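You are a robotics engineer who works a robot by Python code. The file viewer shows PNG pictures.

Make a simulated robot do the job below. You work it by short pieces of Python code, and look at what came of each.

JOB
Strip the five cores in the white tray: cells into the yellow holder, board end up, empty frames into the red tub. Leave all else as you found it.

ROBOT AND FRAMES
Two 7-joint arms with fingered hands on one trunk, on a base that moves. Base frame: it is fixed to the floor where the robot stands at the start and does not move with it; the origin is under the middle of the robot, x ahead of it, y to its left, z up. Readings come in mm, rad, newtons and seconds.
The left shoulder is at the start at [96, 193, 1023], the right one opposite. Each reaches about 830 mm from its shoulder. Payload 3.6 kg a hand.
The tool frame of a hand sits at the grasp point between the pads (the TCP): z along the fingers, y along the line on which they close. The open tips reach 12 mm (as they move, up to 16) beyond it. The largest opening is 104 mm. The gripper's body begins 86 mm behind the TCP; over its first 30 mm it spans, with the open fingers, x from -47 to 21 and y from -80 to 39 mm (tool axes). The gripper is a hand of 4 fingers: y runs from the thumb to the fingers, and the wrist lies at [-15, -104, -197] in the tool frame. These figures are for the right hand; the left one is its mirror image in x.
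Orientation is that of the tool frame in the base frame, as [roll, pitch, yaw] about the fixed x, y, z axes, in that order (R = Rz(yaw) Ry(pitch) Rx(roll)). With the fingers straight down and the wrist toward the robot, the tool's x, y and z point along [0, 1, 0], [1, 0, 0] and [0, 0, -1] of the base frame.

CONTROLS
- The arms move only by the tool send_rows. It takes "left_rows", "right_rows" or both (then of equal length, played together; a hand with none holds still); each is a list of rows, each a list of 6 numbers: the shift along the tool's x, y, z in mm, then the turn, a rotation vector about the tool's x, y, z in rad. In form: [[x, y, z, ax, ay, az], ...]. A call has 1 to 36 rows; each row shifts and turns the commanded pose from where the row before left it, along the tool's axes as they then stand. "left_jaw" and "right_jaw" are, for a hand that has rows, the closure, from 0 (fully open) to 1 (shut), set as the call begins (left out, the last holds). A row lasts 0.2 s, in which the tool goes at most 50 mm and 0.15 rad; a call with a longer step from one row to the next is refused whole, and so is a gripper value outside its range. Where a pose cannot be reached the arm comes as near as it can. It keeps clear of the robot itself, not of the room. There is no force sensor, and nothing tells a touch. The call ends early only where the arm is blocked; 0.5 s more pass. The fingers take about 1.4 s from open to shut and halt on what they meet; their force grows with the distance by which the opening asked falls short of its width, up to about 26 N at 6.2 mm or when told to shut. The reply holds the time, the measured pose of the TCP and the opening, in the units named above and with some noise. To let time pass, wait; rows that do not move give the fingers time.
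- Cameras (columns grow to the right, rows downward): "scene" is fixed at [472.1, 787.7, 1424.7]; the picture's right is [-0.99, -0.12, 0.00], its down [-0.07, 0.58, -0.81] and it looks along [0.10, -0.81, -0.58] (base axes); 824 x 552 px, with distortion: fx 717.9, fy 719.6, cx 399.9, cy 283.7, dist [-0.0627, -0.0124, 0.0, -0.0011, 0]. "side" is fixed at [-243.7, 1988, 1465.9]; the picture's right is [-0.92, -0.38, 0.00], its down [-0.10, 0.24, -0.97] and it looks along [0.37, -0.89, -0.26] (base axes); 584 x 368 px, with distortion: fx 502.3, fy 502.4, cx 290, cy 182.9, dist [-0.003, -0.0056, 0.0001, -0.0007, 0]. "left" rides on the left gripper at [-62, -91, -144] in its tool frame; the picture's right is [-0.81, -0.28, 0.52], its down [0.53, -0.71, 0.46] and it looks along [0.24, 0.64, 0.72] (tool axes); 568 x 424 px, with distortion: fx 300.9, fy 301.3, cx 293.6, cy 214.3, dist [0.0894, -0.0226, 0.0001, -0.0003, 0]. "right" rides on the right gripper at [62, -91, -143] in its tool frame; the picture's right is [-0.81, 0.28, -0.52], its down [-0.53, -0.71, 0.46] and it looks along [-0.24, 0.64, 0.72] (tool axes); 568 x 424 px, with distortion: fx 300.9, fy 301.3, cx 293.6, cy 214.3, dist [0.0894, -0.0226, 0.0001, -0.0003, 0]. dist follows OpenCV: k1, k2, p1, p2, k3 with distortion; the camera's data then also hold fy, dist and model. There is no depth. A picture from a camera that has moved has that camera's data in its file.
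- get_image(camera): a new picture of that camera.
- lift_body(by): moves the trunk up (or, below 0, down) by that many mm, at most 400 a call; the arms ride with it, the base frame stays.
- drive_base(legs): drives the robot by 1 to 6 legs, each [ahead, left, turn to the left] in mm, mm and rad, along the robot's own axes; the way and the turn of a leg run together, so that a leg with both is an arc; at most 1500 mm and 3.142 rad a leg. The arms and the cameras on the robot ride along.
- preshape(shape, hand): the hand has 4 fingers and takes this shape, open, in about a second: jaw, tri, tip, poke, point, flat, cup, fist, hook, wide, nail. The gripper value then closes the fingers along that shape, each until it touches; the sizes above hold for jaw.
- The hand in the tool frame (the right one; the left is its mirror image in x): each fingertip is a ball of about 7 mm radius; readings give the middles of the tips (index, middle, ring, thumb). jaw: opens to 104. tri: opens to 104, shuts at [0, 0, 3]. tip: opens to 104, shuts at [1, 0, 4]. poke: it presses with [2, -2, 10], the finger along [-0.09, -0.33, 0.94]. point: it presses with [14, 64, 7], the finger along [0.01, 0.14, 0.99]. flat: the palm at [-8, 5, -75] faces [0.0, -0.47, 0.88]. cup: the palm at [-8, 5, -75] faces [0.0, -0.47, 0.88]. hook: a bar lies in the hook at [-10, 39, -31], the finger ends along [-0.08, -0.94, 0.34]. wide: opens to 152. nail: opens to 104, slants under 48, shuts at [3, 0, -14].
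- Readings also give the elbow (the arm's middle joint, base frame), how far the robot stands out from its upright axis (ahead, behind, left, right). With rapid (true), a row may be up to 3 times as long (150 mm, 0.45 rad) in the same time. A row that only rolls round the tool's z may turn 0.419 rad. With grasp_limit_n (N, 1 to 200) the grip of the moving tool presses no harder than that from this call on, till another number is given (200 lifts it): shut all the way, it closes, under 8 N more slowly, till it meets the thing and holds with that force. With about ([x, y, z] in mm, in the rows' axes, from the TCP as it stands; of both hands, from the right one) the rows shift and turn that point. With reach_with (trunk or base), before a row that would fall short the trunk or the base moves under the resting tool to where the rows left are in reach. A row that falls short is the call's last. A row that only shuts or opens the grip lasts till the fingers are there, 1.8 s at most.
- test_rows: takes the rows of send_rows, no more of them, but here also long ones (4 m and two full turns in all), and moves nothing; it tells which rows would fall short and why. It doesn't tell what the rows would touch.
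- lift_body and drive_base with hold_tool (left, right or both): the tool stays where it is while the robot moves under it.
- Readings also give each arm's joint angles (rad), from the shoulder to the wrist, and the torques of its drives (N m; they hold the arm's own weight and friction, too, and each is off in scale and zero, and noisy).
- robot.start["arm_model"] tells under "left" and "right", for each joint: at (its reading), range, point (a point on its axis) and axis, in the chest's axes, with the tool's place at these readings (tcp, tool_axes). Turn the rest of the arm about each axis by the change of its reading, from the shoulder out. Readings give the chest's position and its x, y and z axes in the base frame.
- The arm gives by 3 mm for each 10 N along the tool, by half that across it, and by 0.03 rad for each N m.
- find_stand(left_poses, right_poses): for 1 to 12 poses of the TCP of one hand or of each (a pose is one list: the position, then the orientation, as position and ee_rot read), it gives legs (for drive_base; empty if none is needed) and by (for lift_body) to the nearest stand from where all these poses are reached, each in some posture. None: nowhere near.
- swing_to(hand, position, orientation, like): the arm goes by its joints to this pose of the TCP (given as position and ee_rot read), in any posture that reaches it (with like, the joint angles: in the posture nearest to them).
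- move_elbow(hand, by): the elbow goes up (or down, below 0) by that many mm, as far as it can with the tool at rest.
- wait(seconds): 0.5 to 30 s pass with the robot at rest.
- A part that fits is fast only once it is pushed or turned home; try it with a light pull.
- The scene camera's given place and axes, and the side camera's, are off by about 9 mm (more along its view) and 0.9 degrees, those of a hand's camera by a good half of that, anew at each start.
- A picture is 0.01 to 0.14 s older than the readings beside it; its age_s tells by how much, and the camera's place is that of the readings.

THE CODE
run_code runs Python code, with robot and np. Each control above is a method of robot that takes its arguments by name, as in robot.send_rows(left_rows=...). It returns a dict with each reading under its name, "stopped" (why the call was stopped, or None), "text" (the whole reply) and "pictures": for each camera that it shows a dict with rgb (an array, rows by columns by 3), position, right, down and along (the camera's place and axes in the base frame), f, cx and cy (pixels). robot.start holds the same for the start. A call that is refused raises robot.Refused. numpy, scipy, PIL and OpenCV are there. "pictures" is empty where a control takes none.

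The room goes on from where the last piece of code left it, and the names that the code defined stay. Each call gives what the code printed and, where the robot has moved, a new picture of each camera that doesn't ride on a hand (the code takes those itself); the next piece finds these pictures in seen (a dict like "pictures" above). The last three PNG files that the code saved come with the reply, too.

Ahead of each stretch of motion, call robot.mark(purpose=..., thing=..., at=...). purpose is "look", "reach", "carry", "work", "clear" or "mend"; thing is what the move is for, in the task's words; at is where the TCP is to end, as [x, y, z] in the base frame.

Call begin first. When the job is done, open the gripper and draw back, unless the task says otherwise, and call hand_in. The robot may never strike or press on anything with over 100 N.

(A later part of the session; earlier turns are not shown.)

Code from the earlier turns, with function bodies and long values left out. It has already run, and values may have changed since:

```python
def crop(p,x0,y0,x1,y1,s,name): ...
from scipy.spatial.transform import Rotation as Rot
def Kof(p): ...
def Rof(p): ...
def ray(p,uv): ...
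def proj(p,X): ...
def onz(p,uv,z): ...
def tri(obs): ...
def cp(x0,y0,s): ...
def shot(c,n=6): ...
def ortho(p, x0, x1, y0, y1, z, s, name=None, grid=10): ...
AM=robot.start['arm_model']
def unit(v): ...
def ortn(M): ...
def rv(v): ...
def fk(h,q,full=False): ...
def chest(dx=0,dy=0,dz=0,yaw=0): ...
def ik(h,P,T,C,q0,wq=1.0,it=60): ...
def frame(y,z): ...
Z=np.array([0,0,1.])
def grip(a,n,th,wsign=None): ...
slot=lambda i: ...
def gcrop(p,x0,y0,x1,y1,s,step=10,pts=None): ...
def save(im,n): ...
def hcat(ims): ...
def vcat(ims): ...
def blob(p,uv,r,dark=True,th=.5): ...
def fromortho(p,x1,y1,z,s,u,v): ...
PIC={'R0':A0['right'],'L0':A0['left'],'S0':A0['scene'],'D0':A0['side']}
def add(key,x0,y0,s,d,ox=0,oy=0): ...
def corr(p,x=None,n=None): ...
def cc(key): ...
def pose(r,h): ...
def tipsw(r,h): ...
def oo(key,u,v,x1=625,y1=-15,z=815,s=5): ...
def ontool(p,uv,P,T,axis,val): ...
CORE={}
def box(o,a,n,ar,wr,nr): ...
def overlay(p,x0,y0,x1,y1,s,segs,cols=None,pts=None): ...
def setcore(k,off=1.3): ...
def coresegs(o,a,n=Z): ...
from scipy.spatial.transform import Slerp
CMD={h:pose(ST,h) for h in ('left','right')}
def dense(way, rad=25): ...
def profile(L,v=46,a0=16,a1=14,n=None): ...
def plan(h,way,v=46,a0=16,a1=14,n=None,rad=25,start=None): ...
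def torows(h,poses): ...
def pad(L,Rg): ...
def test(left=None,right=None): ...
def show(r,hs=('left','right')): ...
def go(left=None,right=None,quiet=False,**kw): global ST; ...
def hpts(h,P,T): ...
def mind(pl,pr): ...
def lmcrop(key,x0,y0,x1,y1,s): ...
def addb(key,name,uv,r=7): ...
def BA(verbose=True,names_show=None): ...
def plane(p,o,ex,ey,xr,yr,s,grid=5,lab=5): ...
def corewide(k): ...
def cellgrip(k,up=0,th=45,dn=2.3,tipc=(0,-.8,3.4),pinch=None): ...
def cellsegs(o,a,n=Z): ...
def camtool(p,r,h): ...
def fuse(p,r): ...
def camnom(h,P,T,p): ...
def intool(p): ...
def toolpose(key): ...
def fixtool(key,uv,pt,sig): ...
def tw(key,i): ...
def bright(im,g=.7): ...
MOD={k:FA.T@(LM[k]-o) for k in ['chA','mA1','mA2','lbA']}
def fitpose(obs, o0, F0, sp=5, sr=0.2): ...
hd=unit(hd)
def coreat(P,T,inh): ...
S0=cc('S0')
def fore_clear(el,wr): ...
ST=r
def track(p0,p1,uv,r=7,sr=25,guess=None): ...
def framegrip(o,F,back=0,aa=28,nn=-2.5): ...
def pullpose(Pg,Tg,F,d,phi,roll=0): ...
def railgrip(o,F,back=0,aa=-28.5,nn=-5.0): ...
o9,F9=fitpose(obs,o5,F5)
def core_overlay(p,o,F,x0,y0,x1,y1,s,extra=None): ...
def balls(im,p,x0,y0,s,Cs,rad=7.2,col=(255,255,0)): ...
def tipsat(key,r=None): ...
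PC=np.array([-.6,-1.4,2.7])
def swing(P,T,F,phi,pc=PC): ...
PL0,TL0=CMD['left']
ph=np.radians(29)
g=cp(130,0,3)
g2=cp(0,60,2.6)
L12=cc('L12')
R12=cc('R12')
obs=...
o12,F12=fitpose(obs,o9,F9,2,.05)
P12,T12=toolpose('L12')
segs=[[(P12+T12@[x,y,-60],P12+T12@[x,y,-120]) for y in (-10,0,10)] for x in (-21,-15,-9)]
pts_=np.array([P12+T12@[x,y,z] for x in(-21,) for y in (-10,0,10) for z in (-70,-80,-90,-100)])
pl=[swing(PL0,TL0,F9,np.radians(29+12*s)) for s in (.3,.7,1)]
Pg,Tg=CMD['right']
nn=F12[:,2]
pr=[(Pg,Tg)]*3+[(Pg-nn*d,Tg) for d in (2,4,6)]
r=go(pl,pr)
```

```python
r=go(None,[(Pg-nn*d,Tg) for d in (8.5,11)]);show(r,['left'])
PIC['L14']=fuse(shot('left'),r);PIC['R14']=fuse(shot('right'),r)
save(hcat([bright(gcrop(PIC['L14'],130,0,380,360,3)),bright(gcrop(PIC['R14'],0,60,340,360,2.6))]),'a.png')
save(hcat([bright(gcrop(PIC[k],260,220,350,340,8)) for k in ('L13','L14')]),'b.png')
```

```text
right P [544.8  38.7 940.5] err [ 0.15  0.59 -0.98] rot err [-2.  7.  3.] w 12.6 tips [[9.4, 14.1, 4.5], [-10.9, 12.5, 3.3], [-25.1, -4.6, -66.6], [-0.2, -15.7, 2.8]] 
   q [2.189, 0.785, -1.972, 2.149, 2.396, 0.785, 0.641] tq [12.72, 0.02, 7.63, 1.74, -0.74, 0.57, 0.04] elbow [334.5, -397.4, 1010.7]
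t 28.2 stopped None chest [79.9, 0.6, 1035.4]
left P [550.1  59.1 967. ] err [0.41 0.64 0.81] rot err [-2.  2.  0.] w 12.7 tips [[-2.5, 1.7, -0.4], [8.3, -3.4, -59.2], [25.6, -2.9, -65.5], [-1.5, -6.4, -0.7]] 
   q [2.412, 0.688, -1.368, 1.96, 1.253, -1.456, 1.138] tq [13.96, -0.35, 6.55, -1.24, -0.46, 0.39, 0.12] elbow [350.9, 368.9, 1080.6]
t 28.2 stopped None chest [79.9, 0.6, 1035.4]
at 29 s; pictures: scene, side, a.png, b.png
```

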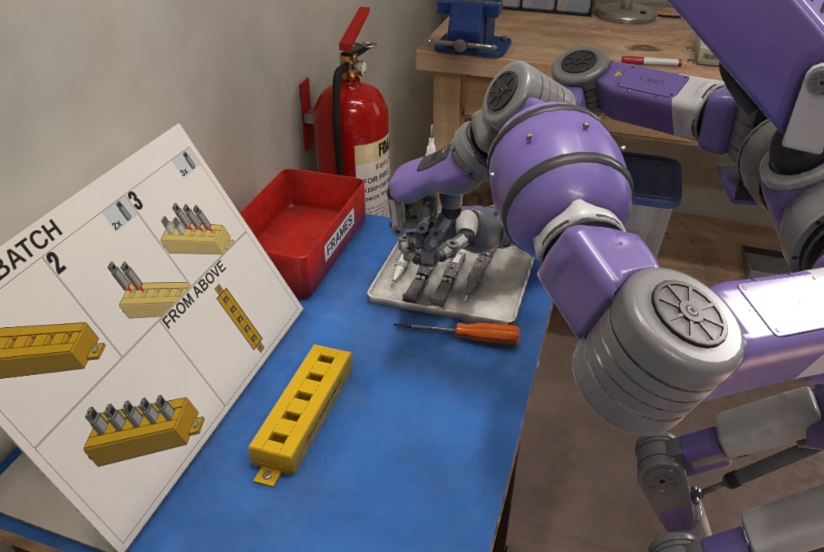

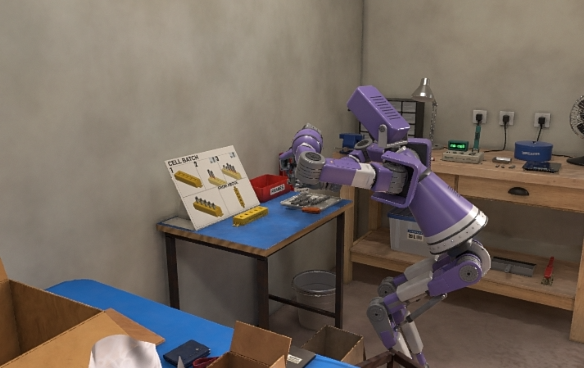

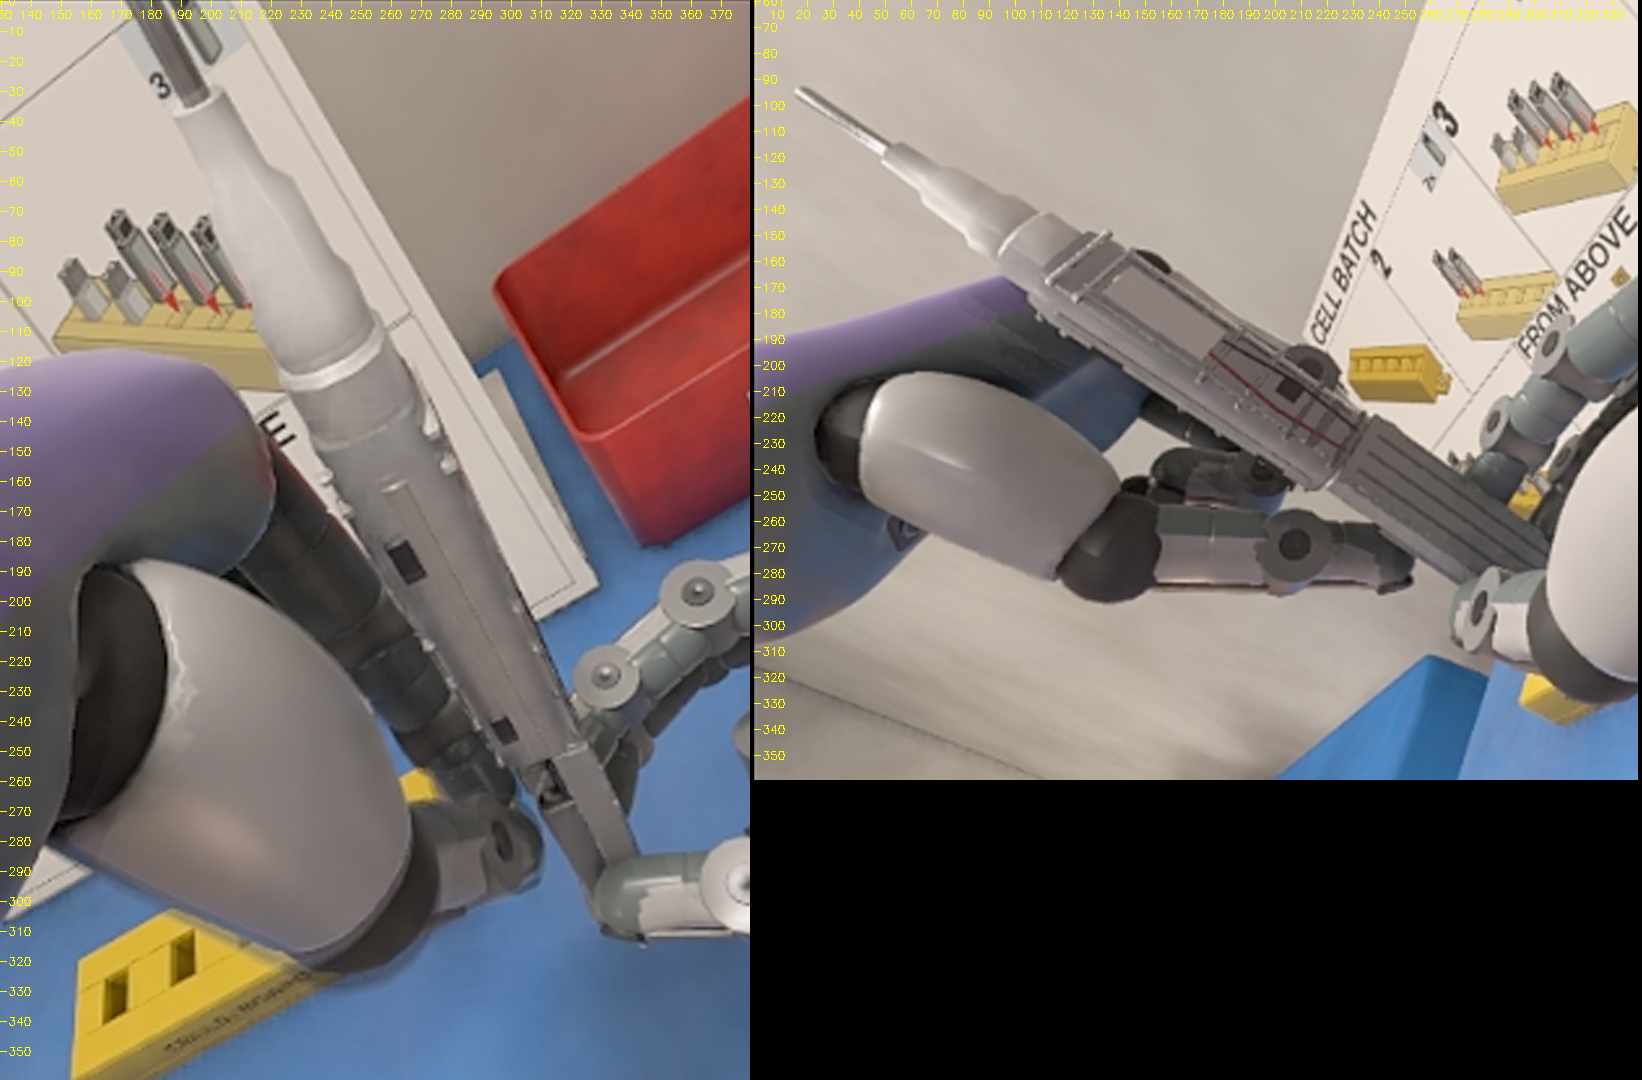

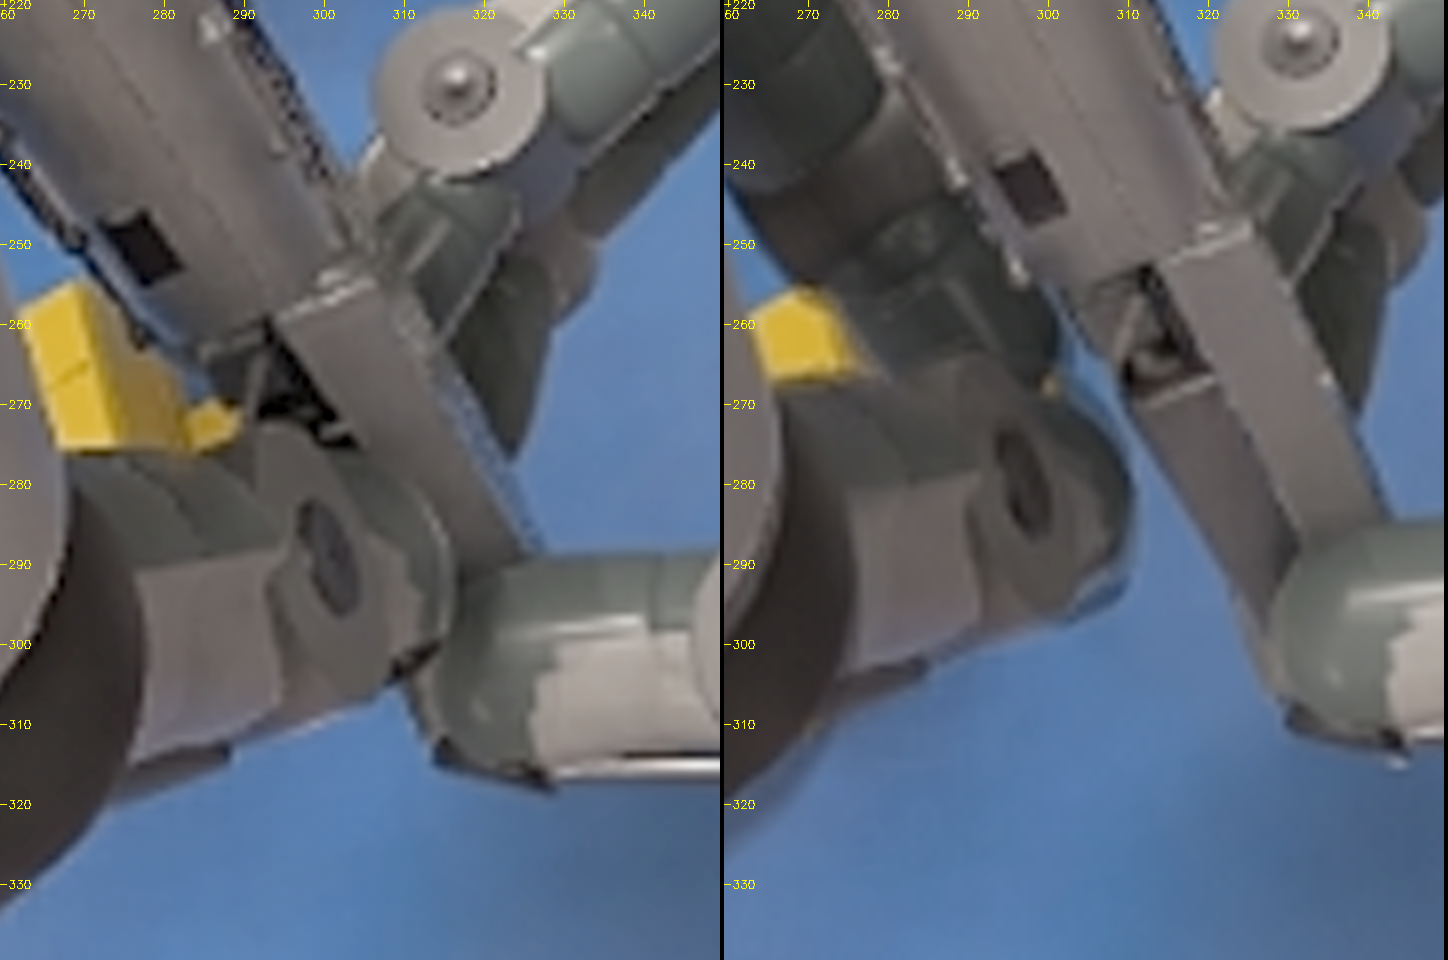

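```python
r=robot.get_image(camera='left')
PIC['L15']=fuse(shot('left',16),ST);PIC['R15']=fuse(shot('right',16),ST)
g=cp(130,0,3);g2=cp(0,60,2.6);L15=cc('L15');R15=cc('R15');g3=cp(260,220,8)
obs=[(L15,MOD['mA2'],g(406,562)),(L15,MOD['mA1'],g3(1029-724,186)),(L15,MOD['nose'],g(198,100)),(L15,MOD['railend'],g3(1250-724,228)),(R15,MOD['nose'],g2(888-754,154))]
o15,F15=fitpose(obs,o12-nn*8,F12,4,.1);print(o15,F15)
print('right tips in core frame',(tipsat('R15')-o15)@F15)
save(vcat([plane(L15,o15-F15[:,1]*7.7,F15[:,0],F15[:,2],(-45,45),(-15,15),15),plane(L15,o15-F15[:,1]*9.6,F15[:,0],F15[:,2],(-45,45),(-15,15),15)]),'a.png')
save(hcat([bright(gcrop(PIC['L15'],290,235,350,320,12),.55),bright(gcrop(PIC['L2'],290,70,335,130,14),.55)]),'b.png')
def jac(h,r,pt):
    C=(np.array(r['chest position']),ortn(np.array(r['chest axes']).T));p,t,pts,ax=fk(h,r[h+'_joint angles'],True)
    pts=pts@C[1].T+C[0];ax=ax@C[1].T;return np.cross(ax,pt-pts)/1000,ax
for h,k1,k2 in [('left','L13','L14'),('right','R13','R14')]:
    a_,b_=PIC[k1]['rd'],PIC[k2]['rd'];dt=np.array(a_[h+'_joint torques'])-b_[h+'_joint torques'];J,_=jac(h,a_,pose(a_,h)[0])
    W=1/np.array([1,1,.6,.7,.2,.2,.1]);F=np.linalg.lstsq(J*W[:,None],dt*W,rcond=None)[0];print(h,dt,F@F15,dt-J@F)
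```

```text
res px [ 0.1  0.4 -0.6  0.1  0.4 -1.9  0.5 -0.3  0.9  3.2] sd [0.24 0.36 0.1 ] [0.16 0.26 1.33]
[546.3   42.86 968.75] [[-0.01  0.98  0.18]
 [-0.17 -0.18  0.97]
 [ 0.99 -0.02  0.16]]
right tips in core frame [[-17.62  13.72  -3.84]
 [-37.83  12.66  -6.37]
 [-47.88  -4.24 -77.03]
 [-27.89 -15.82  -6.14]]
left [-0.65  2.11 -0.76 -1.23 -1.04 -0.97 -0.18] [-1.88  2.85  5.18] [-0.38 -0.45  0.15  0.45 -0.08 -0.04 -0.02]
right [-0.37  1.6  -0.64  0.04  0.09  0.1   0.02] [-0.02 -1.55 -4.57] [ 0.15  0.28  0.07 -0.03  0.01 -0.05  0.01]
at 29 s; pictures: a.png, b.png
```

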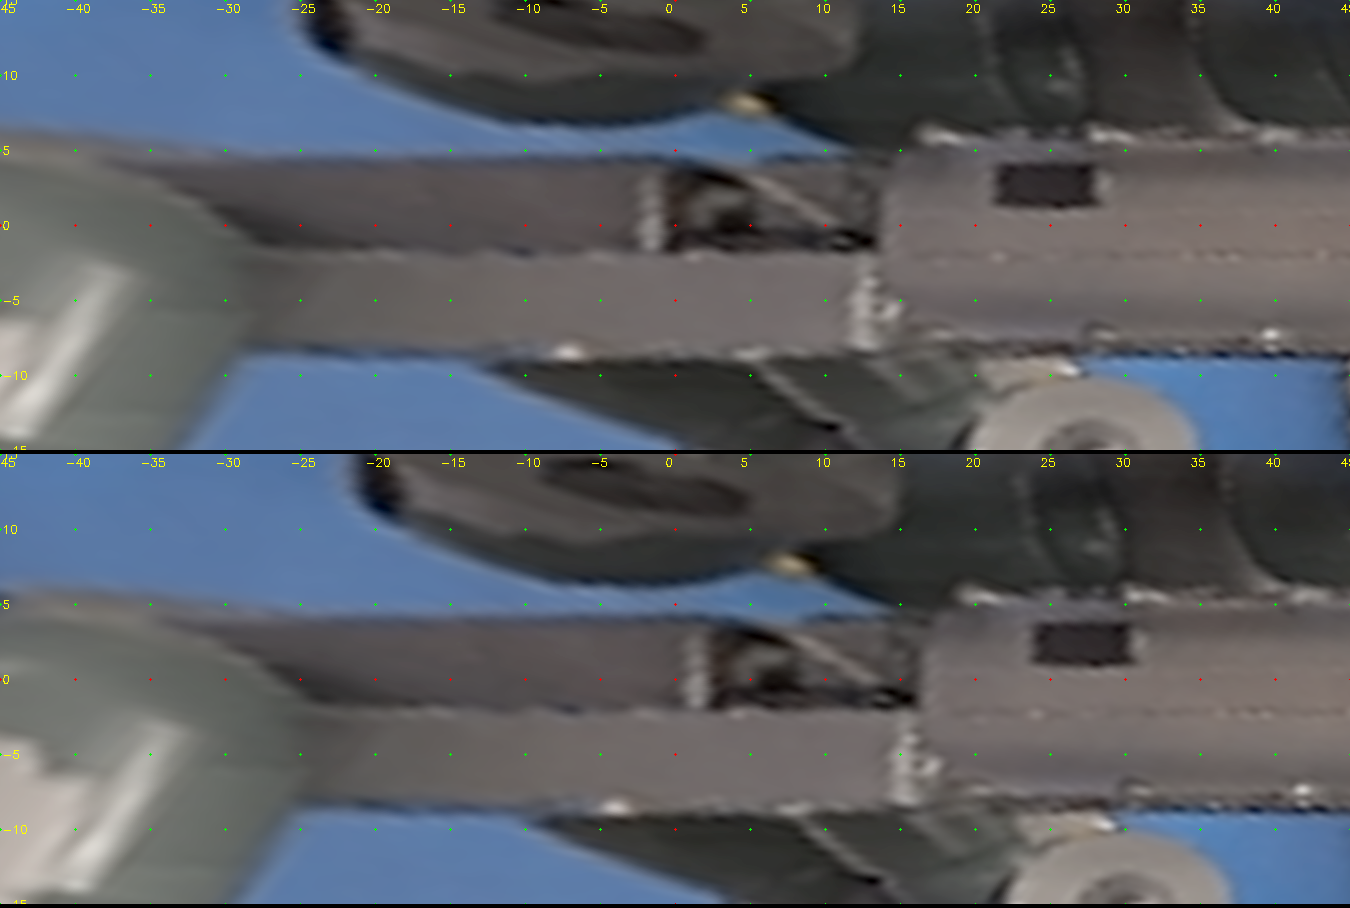

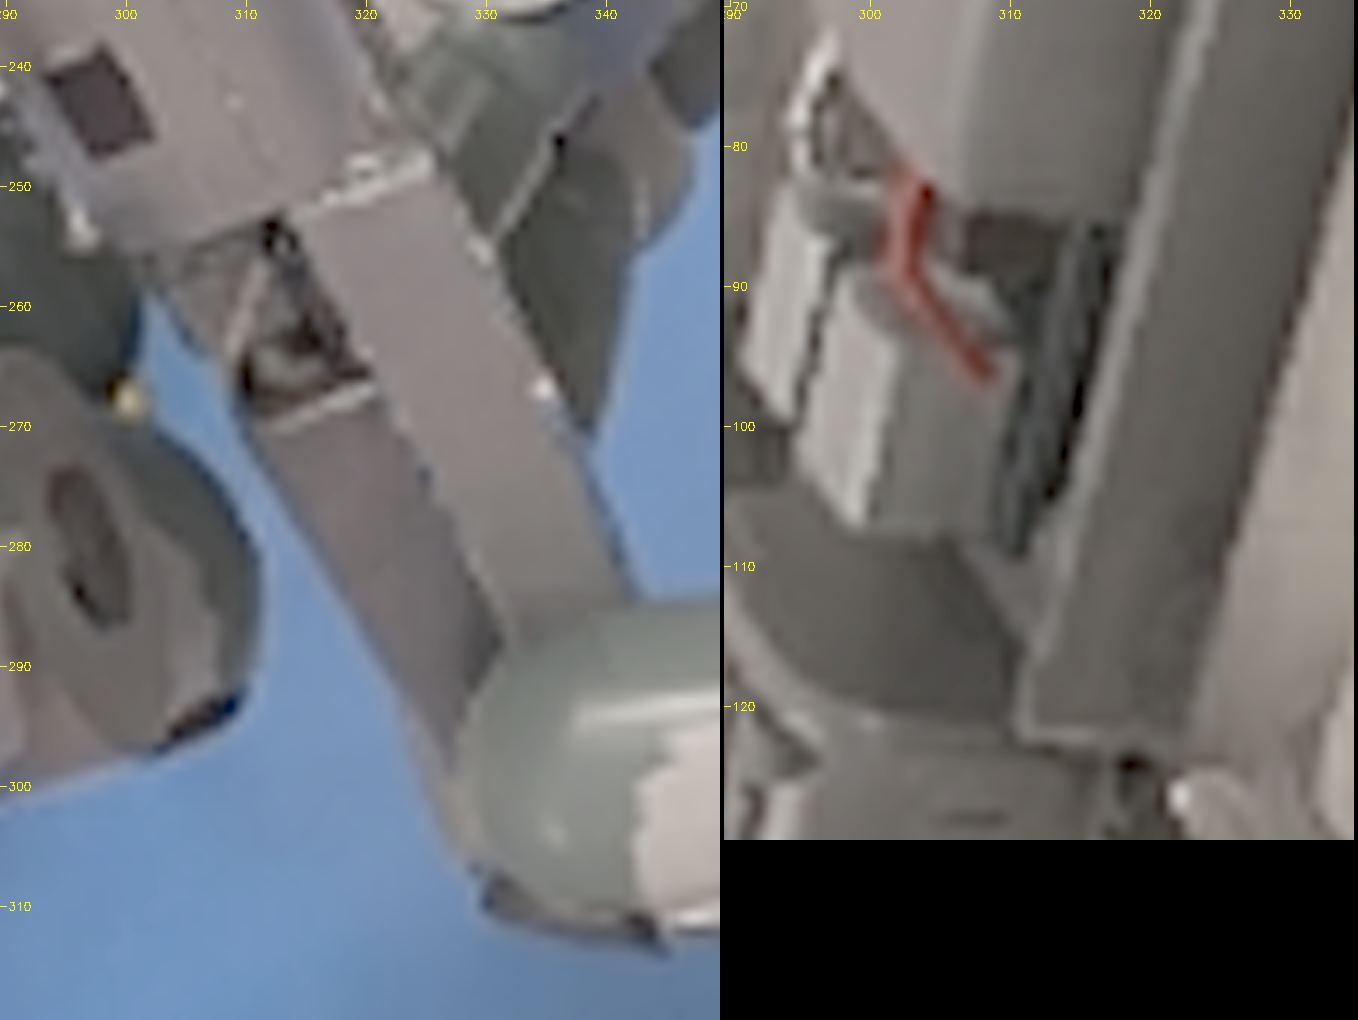

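```python
C=(np.array(ST['chest position']),ortn(np.array(ST['chest axes']).T))
oA,aA=CORE['A']['o'],CORE['A']['a']
def at(o,a,n,aa,nn,th,back=0,tipc=(0,-.9,3.3),roll=-.03):
    T=grip(a,n,th)@rv([roll,0,0]);return (o+unit(a)*aa+unit(n)*(nn+back)-T@np.array(tipc),T)
def follow(h,poses,q,C,wq=0):
    out=[]
    for p,t in poses:
        q,e,m,pt=ik(h,p,t,C,q,wq,16);out.append((q.copy(),e,m,pt))
    return out
def rep(out,step=3):
    for q,e,m,pt in out[::step]+[out[-1]]:print('   ',q,round(e,1),round(m,2),pt[3].round(),round(fore_clear(pt[3],pt[5])))
qr=np.array(ST['right_joint angles']);ql=np.array(ST['left_joint angles'])
Pg,Tg=CMD['right'];n15=F15[:,2]
tgt=at(oA,aA,Z,27,0,35,45)
for nm,way in [('direct',[(Pg-n15*50,Tg),tgt]),('wide',[(Pg-n15*50,Tg),(np.array([540,-200,930.]),Tg),tgt])]:
    pr=plan('right',way);print(nm);rep(follow('right',pr,qr,C));test(None,pr)
for q0 in (AM['right']['at'],[2,1,-1.5,2,-1.5,1.2,2.5],[2,1,-1.5,2,2.8,1,0]):
    q,e,m,pt=ik('right',*tgt,C,q0);print(q,e,m,pt[3])
```

```text
direct
    [ 2.18  0.84 -1.98  2.17  2.35  0.76  0.66] 0.0 0.34 [ 323. -407. 1006.] 102
    [ 2.42  1.06 -2.18  2.35  2.61  0.61  0.34] 0.0 0.17 [ 268. -453. 1043.] 132
    [ 2.97  0.96 -2.57  2.51  2.86  0.68  0.01] 136.4 0.0 [ 253. -438. 1138.] 193
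    [ 2.97  0.87 -2.57  2.51  2.86  0.89 -0.38] 293.4 0.0 [ 267. -421. 1152.] 194
    [ 2.97  0.87 -2.57  2.51  2.86  0.93 -0.43] 316.6 0.0 [ 268. -420. 1152.] 194
11 rows: right hand would fall short: row 7, 8, 9, 10, 11 (row 7: joint 3, 5 at its end (1 is at the shoulder); short by 18.0 mm and 0.14 rad; the last pose is in reach with the trunk moved by 100.0 mm; with reach_with the robot looks for a place from which the rows are in reach)
right fingertips at the last pose, as now bent (base frame): [[458.0, -93.0, 862.0], [453.0, -110.0, 850.0], [423.0, -155.0, 898.0], [427.0, -94.0, 856.0]]
wide
    [ 2.18  0.84 -1.98  2.17  2.35  0.76  0.67] 0.0 0.34 [ 323. -407. 1006.] 102
    [ 2.13  1.23 -1.93  2.15  1.82  0.5   1.13] 0.0 0.36 [ 225. -477. 1002.] 102
    [ 2.21  1.47 -1.96  2.08  1.11  0.33  1.79] 0.0 0.43 [ 154. -500. 1012.] 169
    [ 1.82  1.52 -1.41  2.37  0.6  -0.28  2.13] 0.0 0.15 [ 139. -502. 1011.] 181
    [ 1.93  1.34 -1.38  2.51  0.7  -0.96  2.  ] 57.7 0.0 [ 194. -489. 1001.] 200
    [ 1.97  1.22 -1.38  2.51  0.71 -1.2   2.  ] 88.4 0.0 [ 227. -475.  997.] 206
15 rows: right hand would fall short: row 9, 10, 11, 12, 13, 14, 15 (row 9: the arm can't take that pose from this posture; short by 7.0 mm and 0.052 rad; the last pose is in reach with the trunk moved by 100.0 mm; with reach_with the robot looks for a place from which the rows are in reach)
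right fingertips at the last pose, as now bent (base frame): [[458.0, -93.0, 862.0], [453.0, -109.0, 849.0], [423.0, -155.0, 898.0], [427.0, -94.0, 856.0]]
[ 1.3   1.03 -0.64  2.51  0.73 -1.44  1.73] 82.3198277865707 0.0 [ 221.54 -450.5   898.51]
[ 0.97 -0.4   0.23  2.51 -2.86  2.01  3.  ] 179.8534966827421 0.0 [216.41 -76.36 758.27]
[ 0.93 -0.11  0.09  2.51  2.86  2.01 -2.63] 275.45170093172055 0.0 [ 213.81 -159.6   734.9 ]
at 29 s; pictures: scene, side
```

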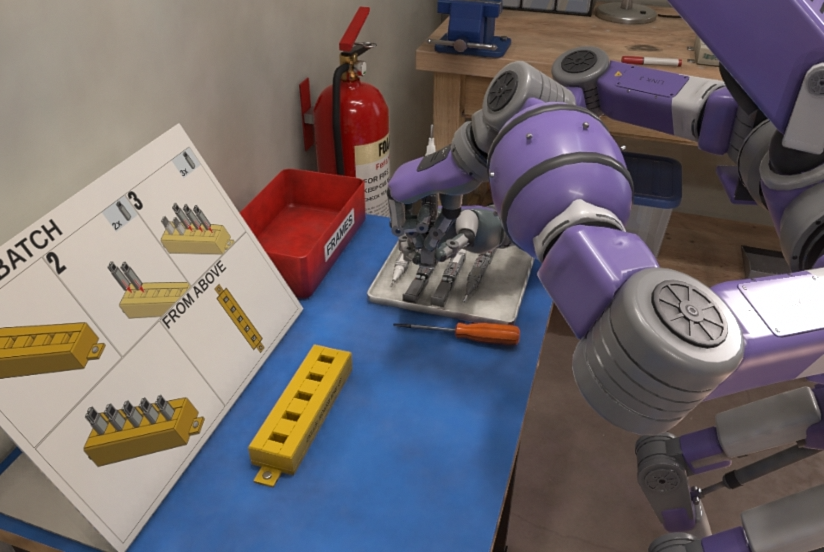

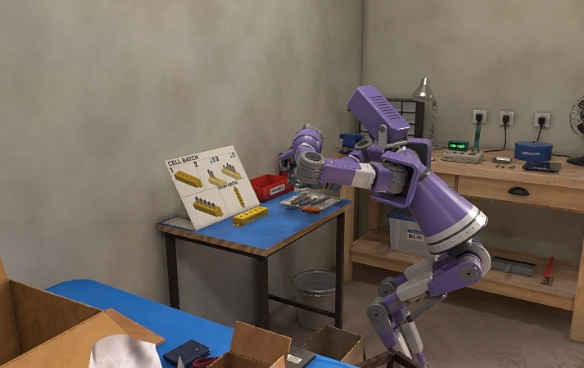

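```python
ZT=800.3
oT=np.array([545,185,ZT+8.8]);aT=-hd
print('screwdriver',[onz(S0,uv,z).round() for uv,z in [((394,324),803),((456,330),808),((519,338),812)]])
for nm,h,tg,q0 in [('r frame','right',at(oT,aT,Z,27,0,35),[1.6,.5,-.9,1.8,.9,-1.2,1.5]),('r pre','right',at(oT,aT,Z,27,0,35,50),[1.6,.5,-.9,1.8,.9,-1.2,1.5]),('l cell','left',at(oT,aT,Z,-28,2,-10),ql),('l body','left',at(oT,aT,Z,36,1,0),ql)]:
    q,e,m,pt=ik(h,*tg,C,q0);print(nm,q,round(e,1),round(m,2),pt[3].round(),pt[5].round(),round(fore_clear(pt[3],pt[5])))
    if nm=='r pre':qpre=q
qa=follow('right',plan('right',[(Pg-n15*40,Tg)]),qr,C)[-1][0]
for s in np.linspace(0,1,9):
    p,t,pts,ax=fk('right',qa+(qpre-qa)*s,True);print(C[1]@p+C[0],(C[1]@t)[:,2],(C[1]@t)[:,1])
tgt=at(oT,aT,Z,27,0,35,50)
for yw in (.4,.6,.8):
    T1=rv([0,0,yw])@Tg;T2=rv([0,0,yw*.8])@Slerp([0,1],Rot.from_matrix([Tg,tgt[1]]))(.55).as_matrix()
    pr=plan('right',[(Pg-n15*30,Tg),(np.array([480,10,930.]),T1),(np.array([480,60,890.]),T2),tgt]);print(yw);rep(follow('right',pr,qr,C));test(None,pr)
```

```text
screwdriver [array([594.,  18., 803.]), array([507.,  27., 808.]), array([423.,  38., 812.])]
r frame [ 1.71  0.18 -1.25  1.87  0.38 -1.44  1.85] 0.0 0.57 [ 373. -222.  881.] [411.  54. 962.] 80
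r pre [ 1.87  0.19 -1.26  1.89  0.53 -1.48  1.9 ] 0.0 0.52 [ 393. -223.  928.] [ 411.   54. 1012.] 127
l cell [ 1.98  1.19 -1.37  2.03  1.15 -0.98  0.82] 0.0 0.48 [235. 473. 997.] [ 450.  280. 1003.] 201
l body [ 2.07  0.98 -1.46  2.15  0.92 -1.25  1.07] 0.0 0.37 [293. 436. 998.] [ 433.  183. 1007.] 205
[537.42  -0.68 934.91] [0.19 0.98 0.1 ] [ 0.98 -0.19  0.01]
[483.31  67.7  934.28] [-0.14  0.99  0.04] [0.99 0.14 0.03]
[433.85 112.79 916.19] [-0.39  0.91 -0.1 ] [0.92 0.4  0.01]
[402.51 139.91 887.16] [-0.53  0.8  -0.28] [ 0.84  0.54 -0.04]
[396.08 155.98 856.61] [-0.55  0.7  -0.46] [ 0.82  0.57 -0.1 ]
[414.23 166.06 834.16] [-0.47  0.63 -0.62] [ 0.85  0.5  -0.14]
[450.89 171.41 826.89] [-0.31  0.59 -0.75] [ 0.93  0.35 -0.12]
[496.58 169.55 837.16] [-0.11  0.57 -0.81] [ 0.99  0.11 -0.05]
[540.79 156.39 861.82] [ 0.13  0.56 -0.82] [ 0.98 -0.19  0.02]
0.4
    [ 2.18  0.84 -1.98  2.17  2.35  0.76  0.67] 0.0 0.34 [ 323. -407. 1006.] 102
    [ 2.07  1.   -1.86  2.12  1.54  0.4   1.38] 0.0 0.39 [ 285. -439.  989.] 94
    [ 2.46  0.86 -2.17  2.21  2.35  0.33  0.59] 0.0 0.3 [ 315. -413. 1063.] 140
    [ 2.97  0.2  -2.57  2.19  2.86  0.61  0.64] 9.8 0.0 [ 338. -237. 1218.] 185
    [ 2.97 -0.4  -2.57  2.05  2.86  0.38  1.27] 331.8 0.0 [ 317.  -55. 1199.] 130
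    [ 2.97 -0.4  -2.57  1.98  2.86  0.31  1.36] 323.0 0.0 [ 317.  -55. 1199.] 134
14 rows: every row is in reach
right fingertips at the last pose, as now bent (base frame): [[556.0, 165.0, 864.0], [552.0, 148.0, 852.0], [525.0, 101.0, 901.0], [525.0, 162.0, 858.0]]
0.6
    [ 2.18  0.84 -1.98  2.17  2.35  0.76  0.66] 0.0 0.34 [ 323. -407. 1006.] 102
    [ 2.07  0.97 -1.84  2.07  1.53  0.39  1.41] 0.0 0.44 [ 292. -434.  989.] 96
    [ 2.29  0.9  -2.05  1.98  0.91  0.44  2.04] 0.0 0.51 [ 309. -421. 1028.] 110
    [ 2.24  0.87 -1.83  2.11  0.94 -0.12  1.84] 0.0 0.4 [ 318. -413. 1022.] 157
    [ 2.12  0.61 -1.57  2.11  0.7  -0.82  2.07] 0.0 0.4 [ 367. -347.  998.] 193
    [ 2.2   0.28 -1.6   1.92  0.7  -1.23  2.2 ] 0.0 0.59 [ 404. -249. 1020.] 210
    [ 2.21  0.23 -1.61  1.89  0.71 -1.27  2.2 ] 0.0 0.62 [ 406. -236. 1022.] 211
17 rows: every row is in reach
right fingertips at the last pose, as now bent (base frame): [[556.0, 165.0, 864.0], [552.0, 148.0, 852.0], [525.0, 101.0, 900.0], [525.0, 162.0, 858.0]]
0.8
    [ 2.18  0.84 -1.98  2.17  2.35  0.76  0.67] 0.0 0.34 [ 323. -407. 1006.] 102
    [ 2.08  0.96 -1.84  2.03  1.45  0.39  1.51] 0.0 0.48 [ 295. -432.  989.] 97
    [ 2.32  0.81 -2.15  1.79  0.76  0.76  2.29] 0.0 0.42 [ 329. -401. 1034.] 94
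    [ 2.48  0.76 -2.2   1.9   0.67  0.44  2.25] 0.0 0.37 [ 334. -391. 1070.] 138
    [ 2.49  0.69 -2.06  2.05  0.7  -0.15  2.18] 0.0 0.47 [ 347. -370. 1081.] 179
    [ 2.45  0.42 -1.9   2.03  0.71 -0.79  2.36] 0.0 0.49 [ 385. -295. 1086.] 204
    [ 2.49  0.18 -1.89  1.89  0.81 -1.06  2.44] 0.0 0.47 [ 398. -221. 1102.] 211
    [ 2.49  0.18 -1.89  1.89  0.81 -1.06  2.44] 0.0 0.47 [ 398. -221. 1102.] 211
19 rows: every row is in reach
right fingertips at the last pose, as now bent (base frame): [[556.0, 165.0, 864.0], [552.0, 148.0, 852.0], [525.0, 101.0, 901.0], [525.0, 162.0, 858.0]]
at 29 s; pictures: scene, side
```

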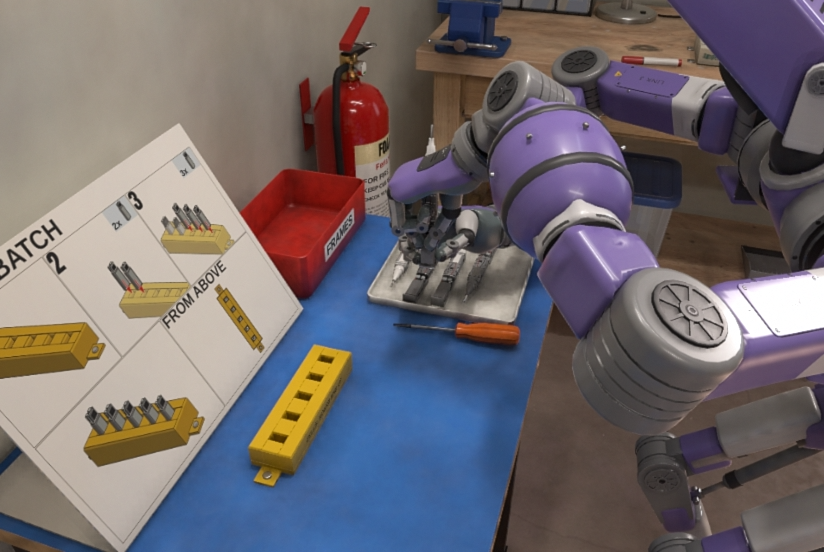

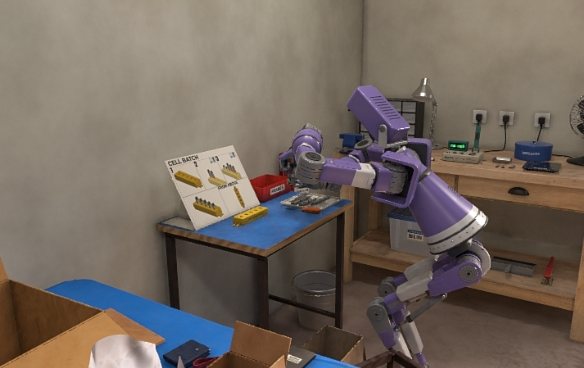

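```python
a15,n15=F15[:,0],F15[:,2]
def atF(o,F,aa,nn,th,back=0,tipc=(0,-.9,3.3),roll=-.03): return at(o,F[:,0],F[:,2],aa,nn,th,back,tipc,roll)
P,T=CMD['left'];pre=atF(o15,F15,36,.7,0,22)
Tm=Slerp([0,1],Rot.from_matrix([T,pre[1]]))(.3).as_matrix()
pl=plan('left',[(P+n15*16+a15*10,Tm),pre],v=44,a0=14,a1=14);test(pl);print(mind(pl,None))
robot.mark(purpose='mend',thing='first core, take it by its body',at=[float(x) for x in atF(o15,F15,36,.7,0)[0]])
r=go(pl,left_jaw=.66)
PIC['L16']=fuse(shot('left'),r);PIC['R16']=fuse(shot('right'),r)
L16=cc('L16');R16=cc('R16')
save(hcat([bright(core_overlay(L16,o15,F15,240,100,560,400,3)),bright(core_overlay(R16,o15,F15,20,100,320,330,3))]),'a.png')
```

```text
13 rows: every row is in reach
left fingertips at the last pose, as now bent (base frame): [[558.0, 57.0, 1009.0], [555.0, 111.0, 1009.0], [553.0, 123.0, 994.0], [543.0, 60.0, 1010.0]]
[ 4.  8. 13. 19. 22. 25. 27. 30. 33. 36. 38. 40. 41.]
left P [ 551.    61.4 1009.2] err [-0.53 -0.59  0.69] rot err [-2.  4. -1.] w 31.4 tips [[0.5, 24.1, 4.0], [8.2, -4.3, -46.7], [25.9, -7.1, -55.8], [0.2, -25.7, 3.2]] 
   q [1.749, 1.049, -0.969, 1.93, 2.042, -0.485, 0.887] tq [11.96, 2.7, 6.7, 1.34, 0.38, 0.76, 0.06] elbow [262.7, 449.4, 960.7]
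t 31.6 stopped None chest [80.5, -0.0, 1034.1]
at 32 s; pictures: scene, side, a.png
```

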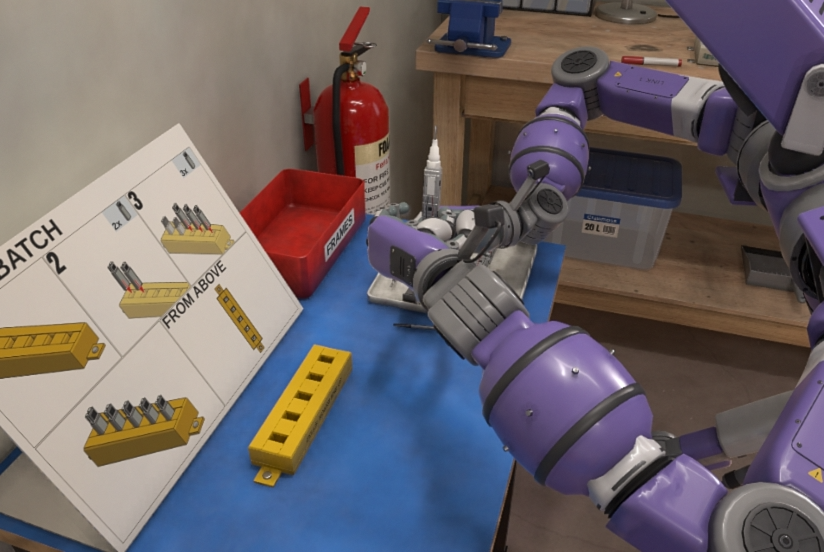

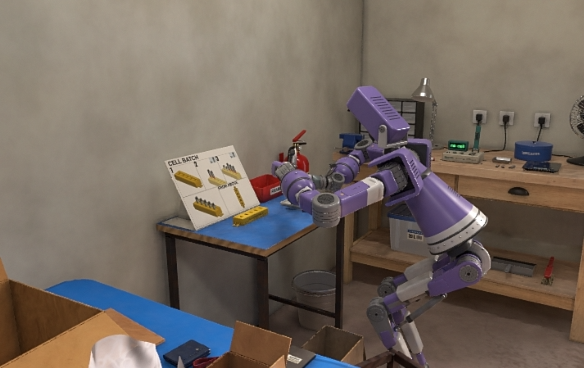

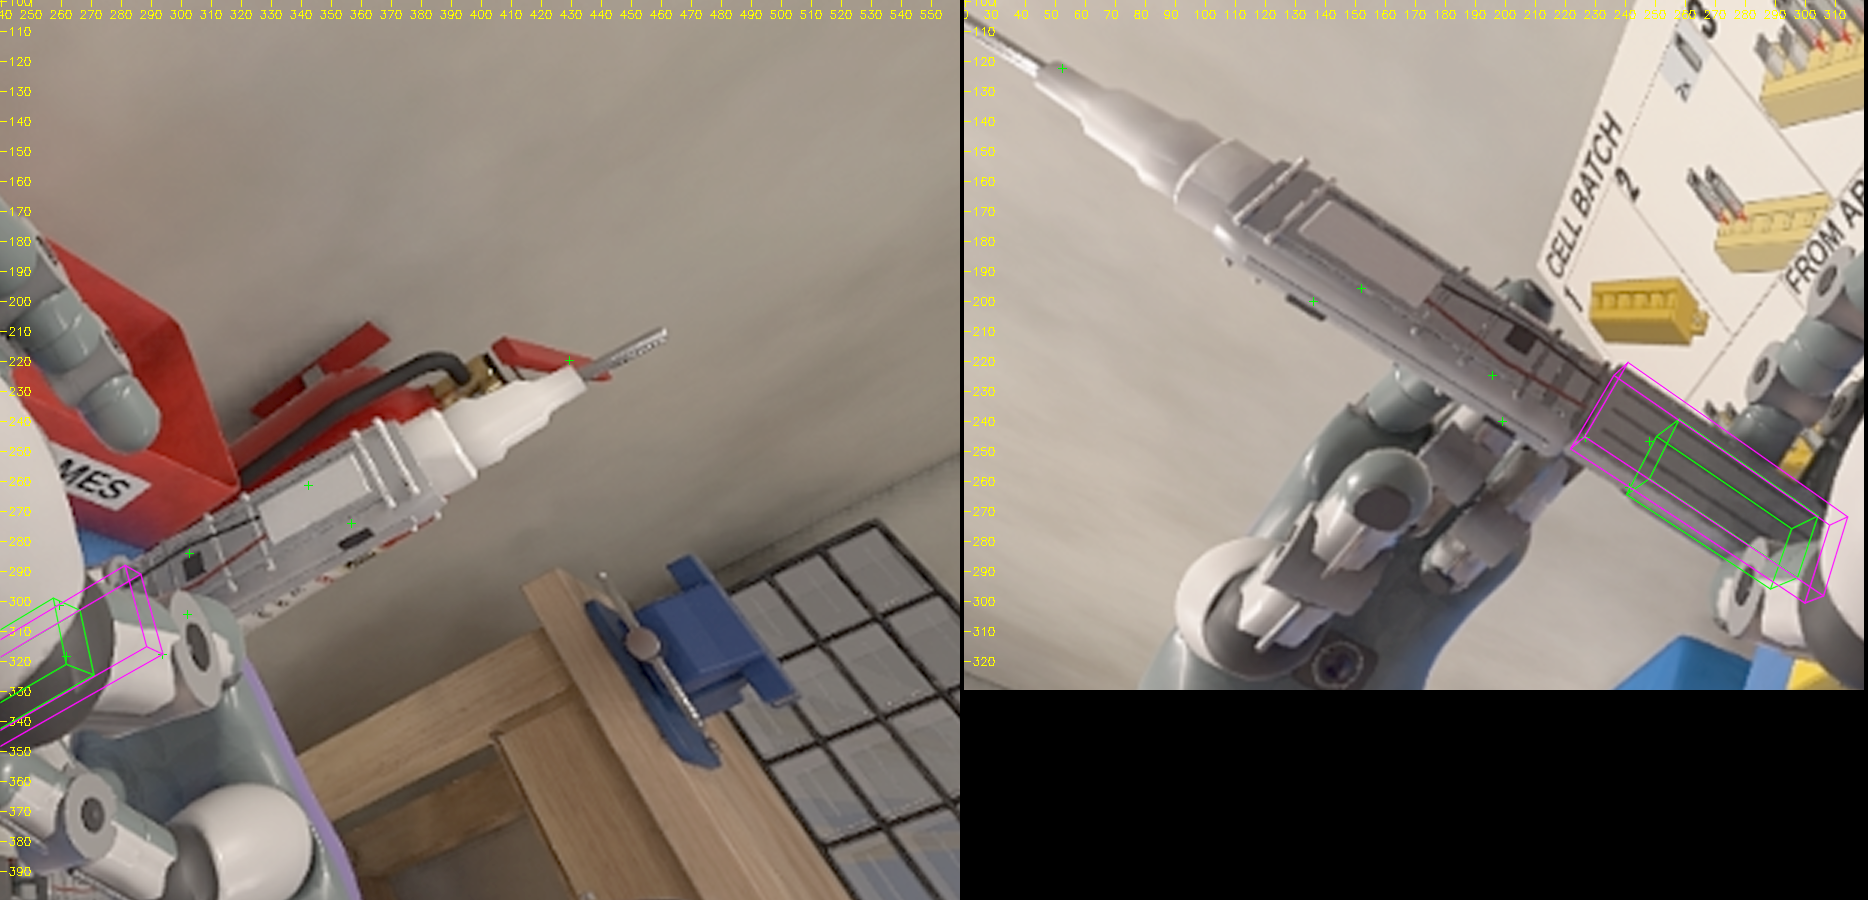

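```python
g=cp(240,100,3);g2=cp(20,100,3)
obs=[(L16,MOD['mA2'],g(356,540)),(L16,MOD['chA'],g(193,565)),(L16,MOD['lbA'],g(314,497)),(L16,MOD['nose'],g(581,376)),(R16,MOD['nose'],g2(1046-964,73)),(R16,MOD['mA2'],g2(1306-964,307)),(R16,MOD['railend'],g2(1580-964,440))]
o16,F16=fitpose(obs,o15,F15,3,.15);print(o16,F16,np.degrees(Rot.from_matrix(F15.T@F16).as_rotvec()))
print('right tips in core frame',(tipsat('R16')-o16)@F16)
tg=atF(o16,F16,36,.7,0);dL=toolpose('L16')[0]-CMD['left'][0];print(dL)
r=go(plan('left',[(tg[0]-dL*.5,tg[1])],v=14,a0=8,a1=6))
r=go([CMD['left']],left_jaw=1.0)
PIC['L17']=fuse(shot('left'),r);PIC['R17']=fuse(shot('right'),r)
save(hcat([bright(gcrop(PIC['L17'],240,100,560,400,3)),bright(gcrop(PIC['R17'],20,100,320,330,3))]),'a.png')
```

```text
res px [ 0.9 -0.9  0.2 -0.5  0.2  0.2 -0.2 -0.2 -0.  -0.1 -0.3  0.7  1.3  0.7] sd [0.27 0.89 0.2 ] [0.45 0.48 2.06]
[544.81  43.58 968.85] [[-0.02  0.99  0.12]
 [-0.18 -0.12  0.98]
 [ 0.98  0.    0.18]] [ 3.61  0.85 -0.85]
right tips in core frame [[-19.55  13.27  -6.37]
 [-37.85  13.42  -8.35]
 [-46.68  -8.12 -77.91]
 [-29.69 -14.82  -6.02]]
[-0.16 -0.54  0.5 ]
left P [ 543.9   42.6 1004.9] err [-1.39  1.33  0.16] rot err [-0. -2. -9.] w 31.8 tips [[0.5, 24.1, 4.0], [8.2, -4.3, -46.7], [25.9, -7.1, -55.8], [0.2, -25.7, 3.2]] 
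   q [1.836, 1.066, -1.105, 2.028, 1.773, -0.351, 1.154] tq [10.88, 2.66, 6.84, 0.75, 0.29, 0.9, 0.08] elbow [262.3, 451.7, 972.5]
t 32.6 stopped None chest [80.4, -0.0, 1034.1]
left P [ 544.1   42.7 1005. ] err [-1.19  1.43  0.26] rot err [-1.  0. -8.] w 0.0 tips [[-3.3, -2.6, 1.7], [8.3, -3.3, -52.2], [25.4, -7.7, -60.1], [1.0, -11.0, 1.2]] 
   q [1.836, 1.066, -1.103, 2.026, 1.775, -0.353, 1.152] tq [10.94, 2.93, 6.26, 0.97, 0.12, 0.79, 0.07] elbow [262.4, 450.6, 973.8]
t 34.3 stopped None chest [80.4, -0.0, 1034.1]
at 34 s; pictures: scene, side, a.png
```

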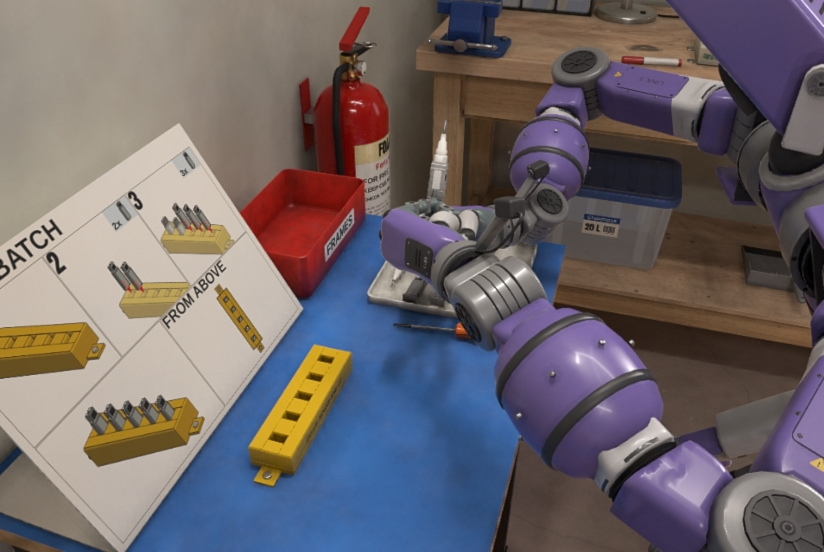

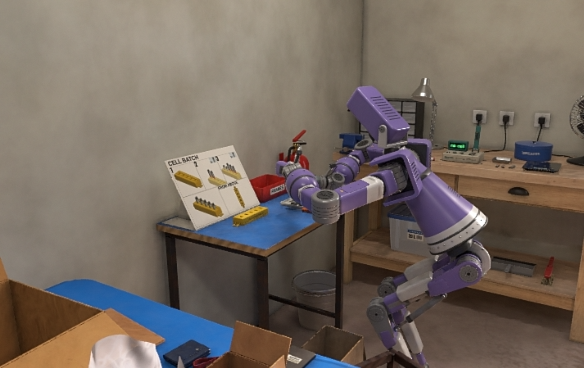

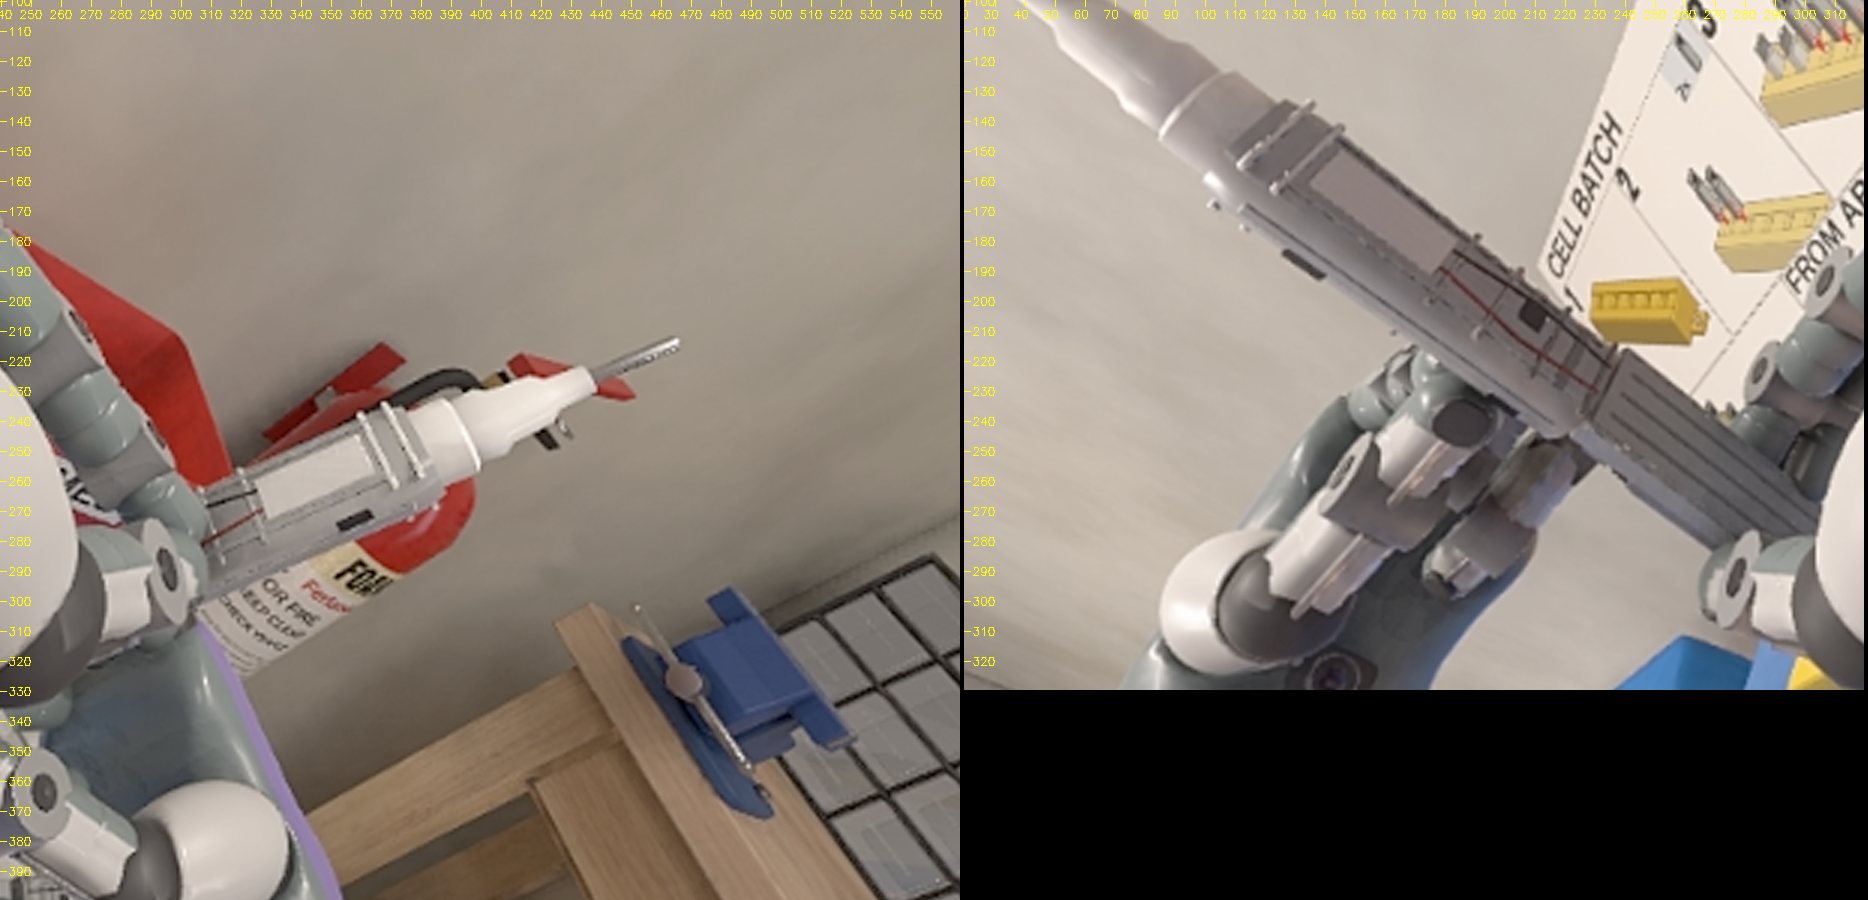

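```python
show(ST,['right'])
L17=cc('L17');R17=cc('R17')
save(hcat([bright(gcrop(PIC['L17'],280,200,480,320,4.5)),bright(gcrop(PIC['R17'],0,60,330,330,3))]),'a.png')
save(hcat([bright(gcrop(PIC[k],215,200,325,330,5)) for k in ('R11','R16','R17')]),'b.png')
save(gcrop(shot('scene'),400,100,500,240,7),'c.png')
```

```text
right P [544.8  38.5 940.2] err [ 0.15  0.39 -1.28] rot err [ 1.  2. -0.] w 11.8 tips [[9.5, 12.5, 4.1], [-5.1, 12.9, 3.5], [-25.1, -4.6, -66.6], [2.0, -15.1, 2.5]] 
   q [2.19, 0.785, -1.97, 2.15, 2.398, 0.785, 0.641] tq [13.05, -0.18, 8.11, 1.69, -0.75, 0.5, 0.01] elbow [334.5, -392.7, 1007.4]
t 34.3 stopped None chest [80.4, -0.0, 1034.1]
at 34 s; pictures: a.png, b.png, c.png
```

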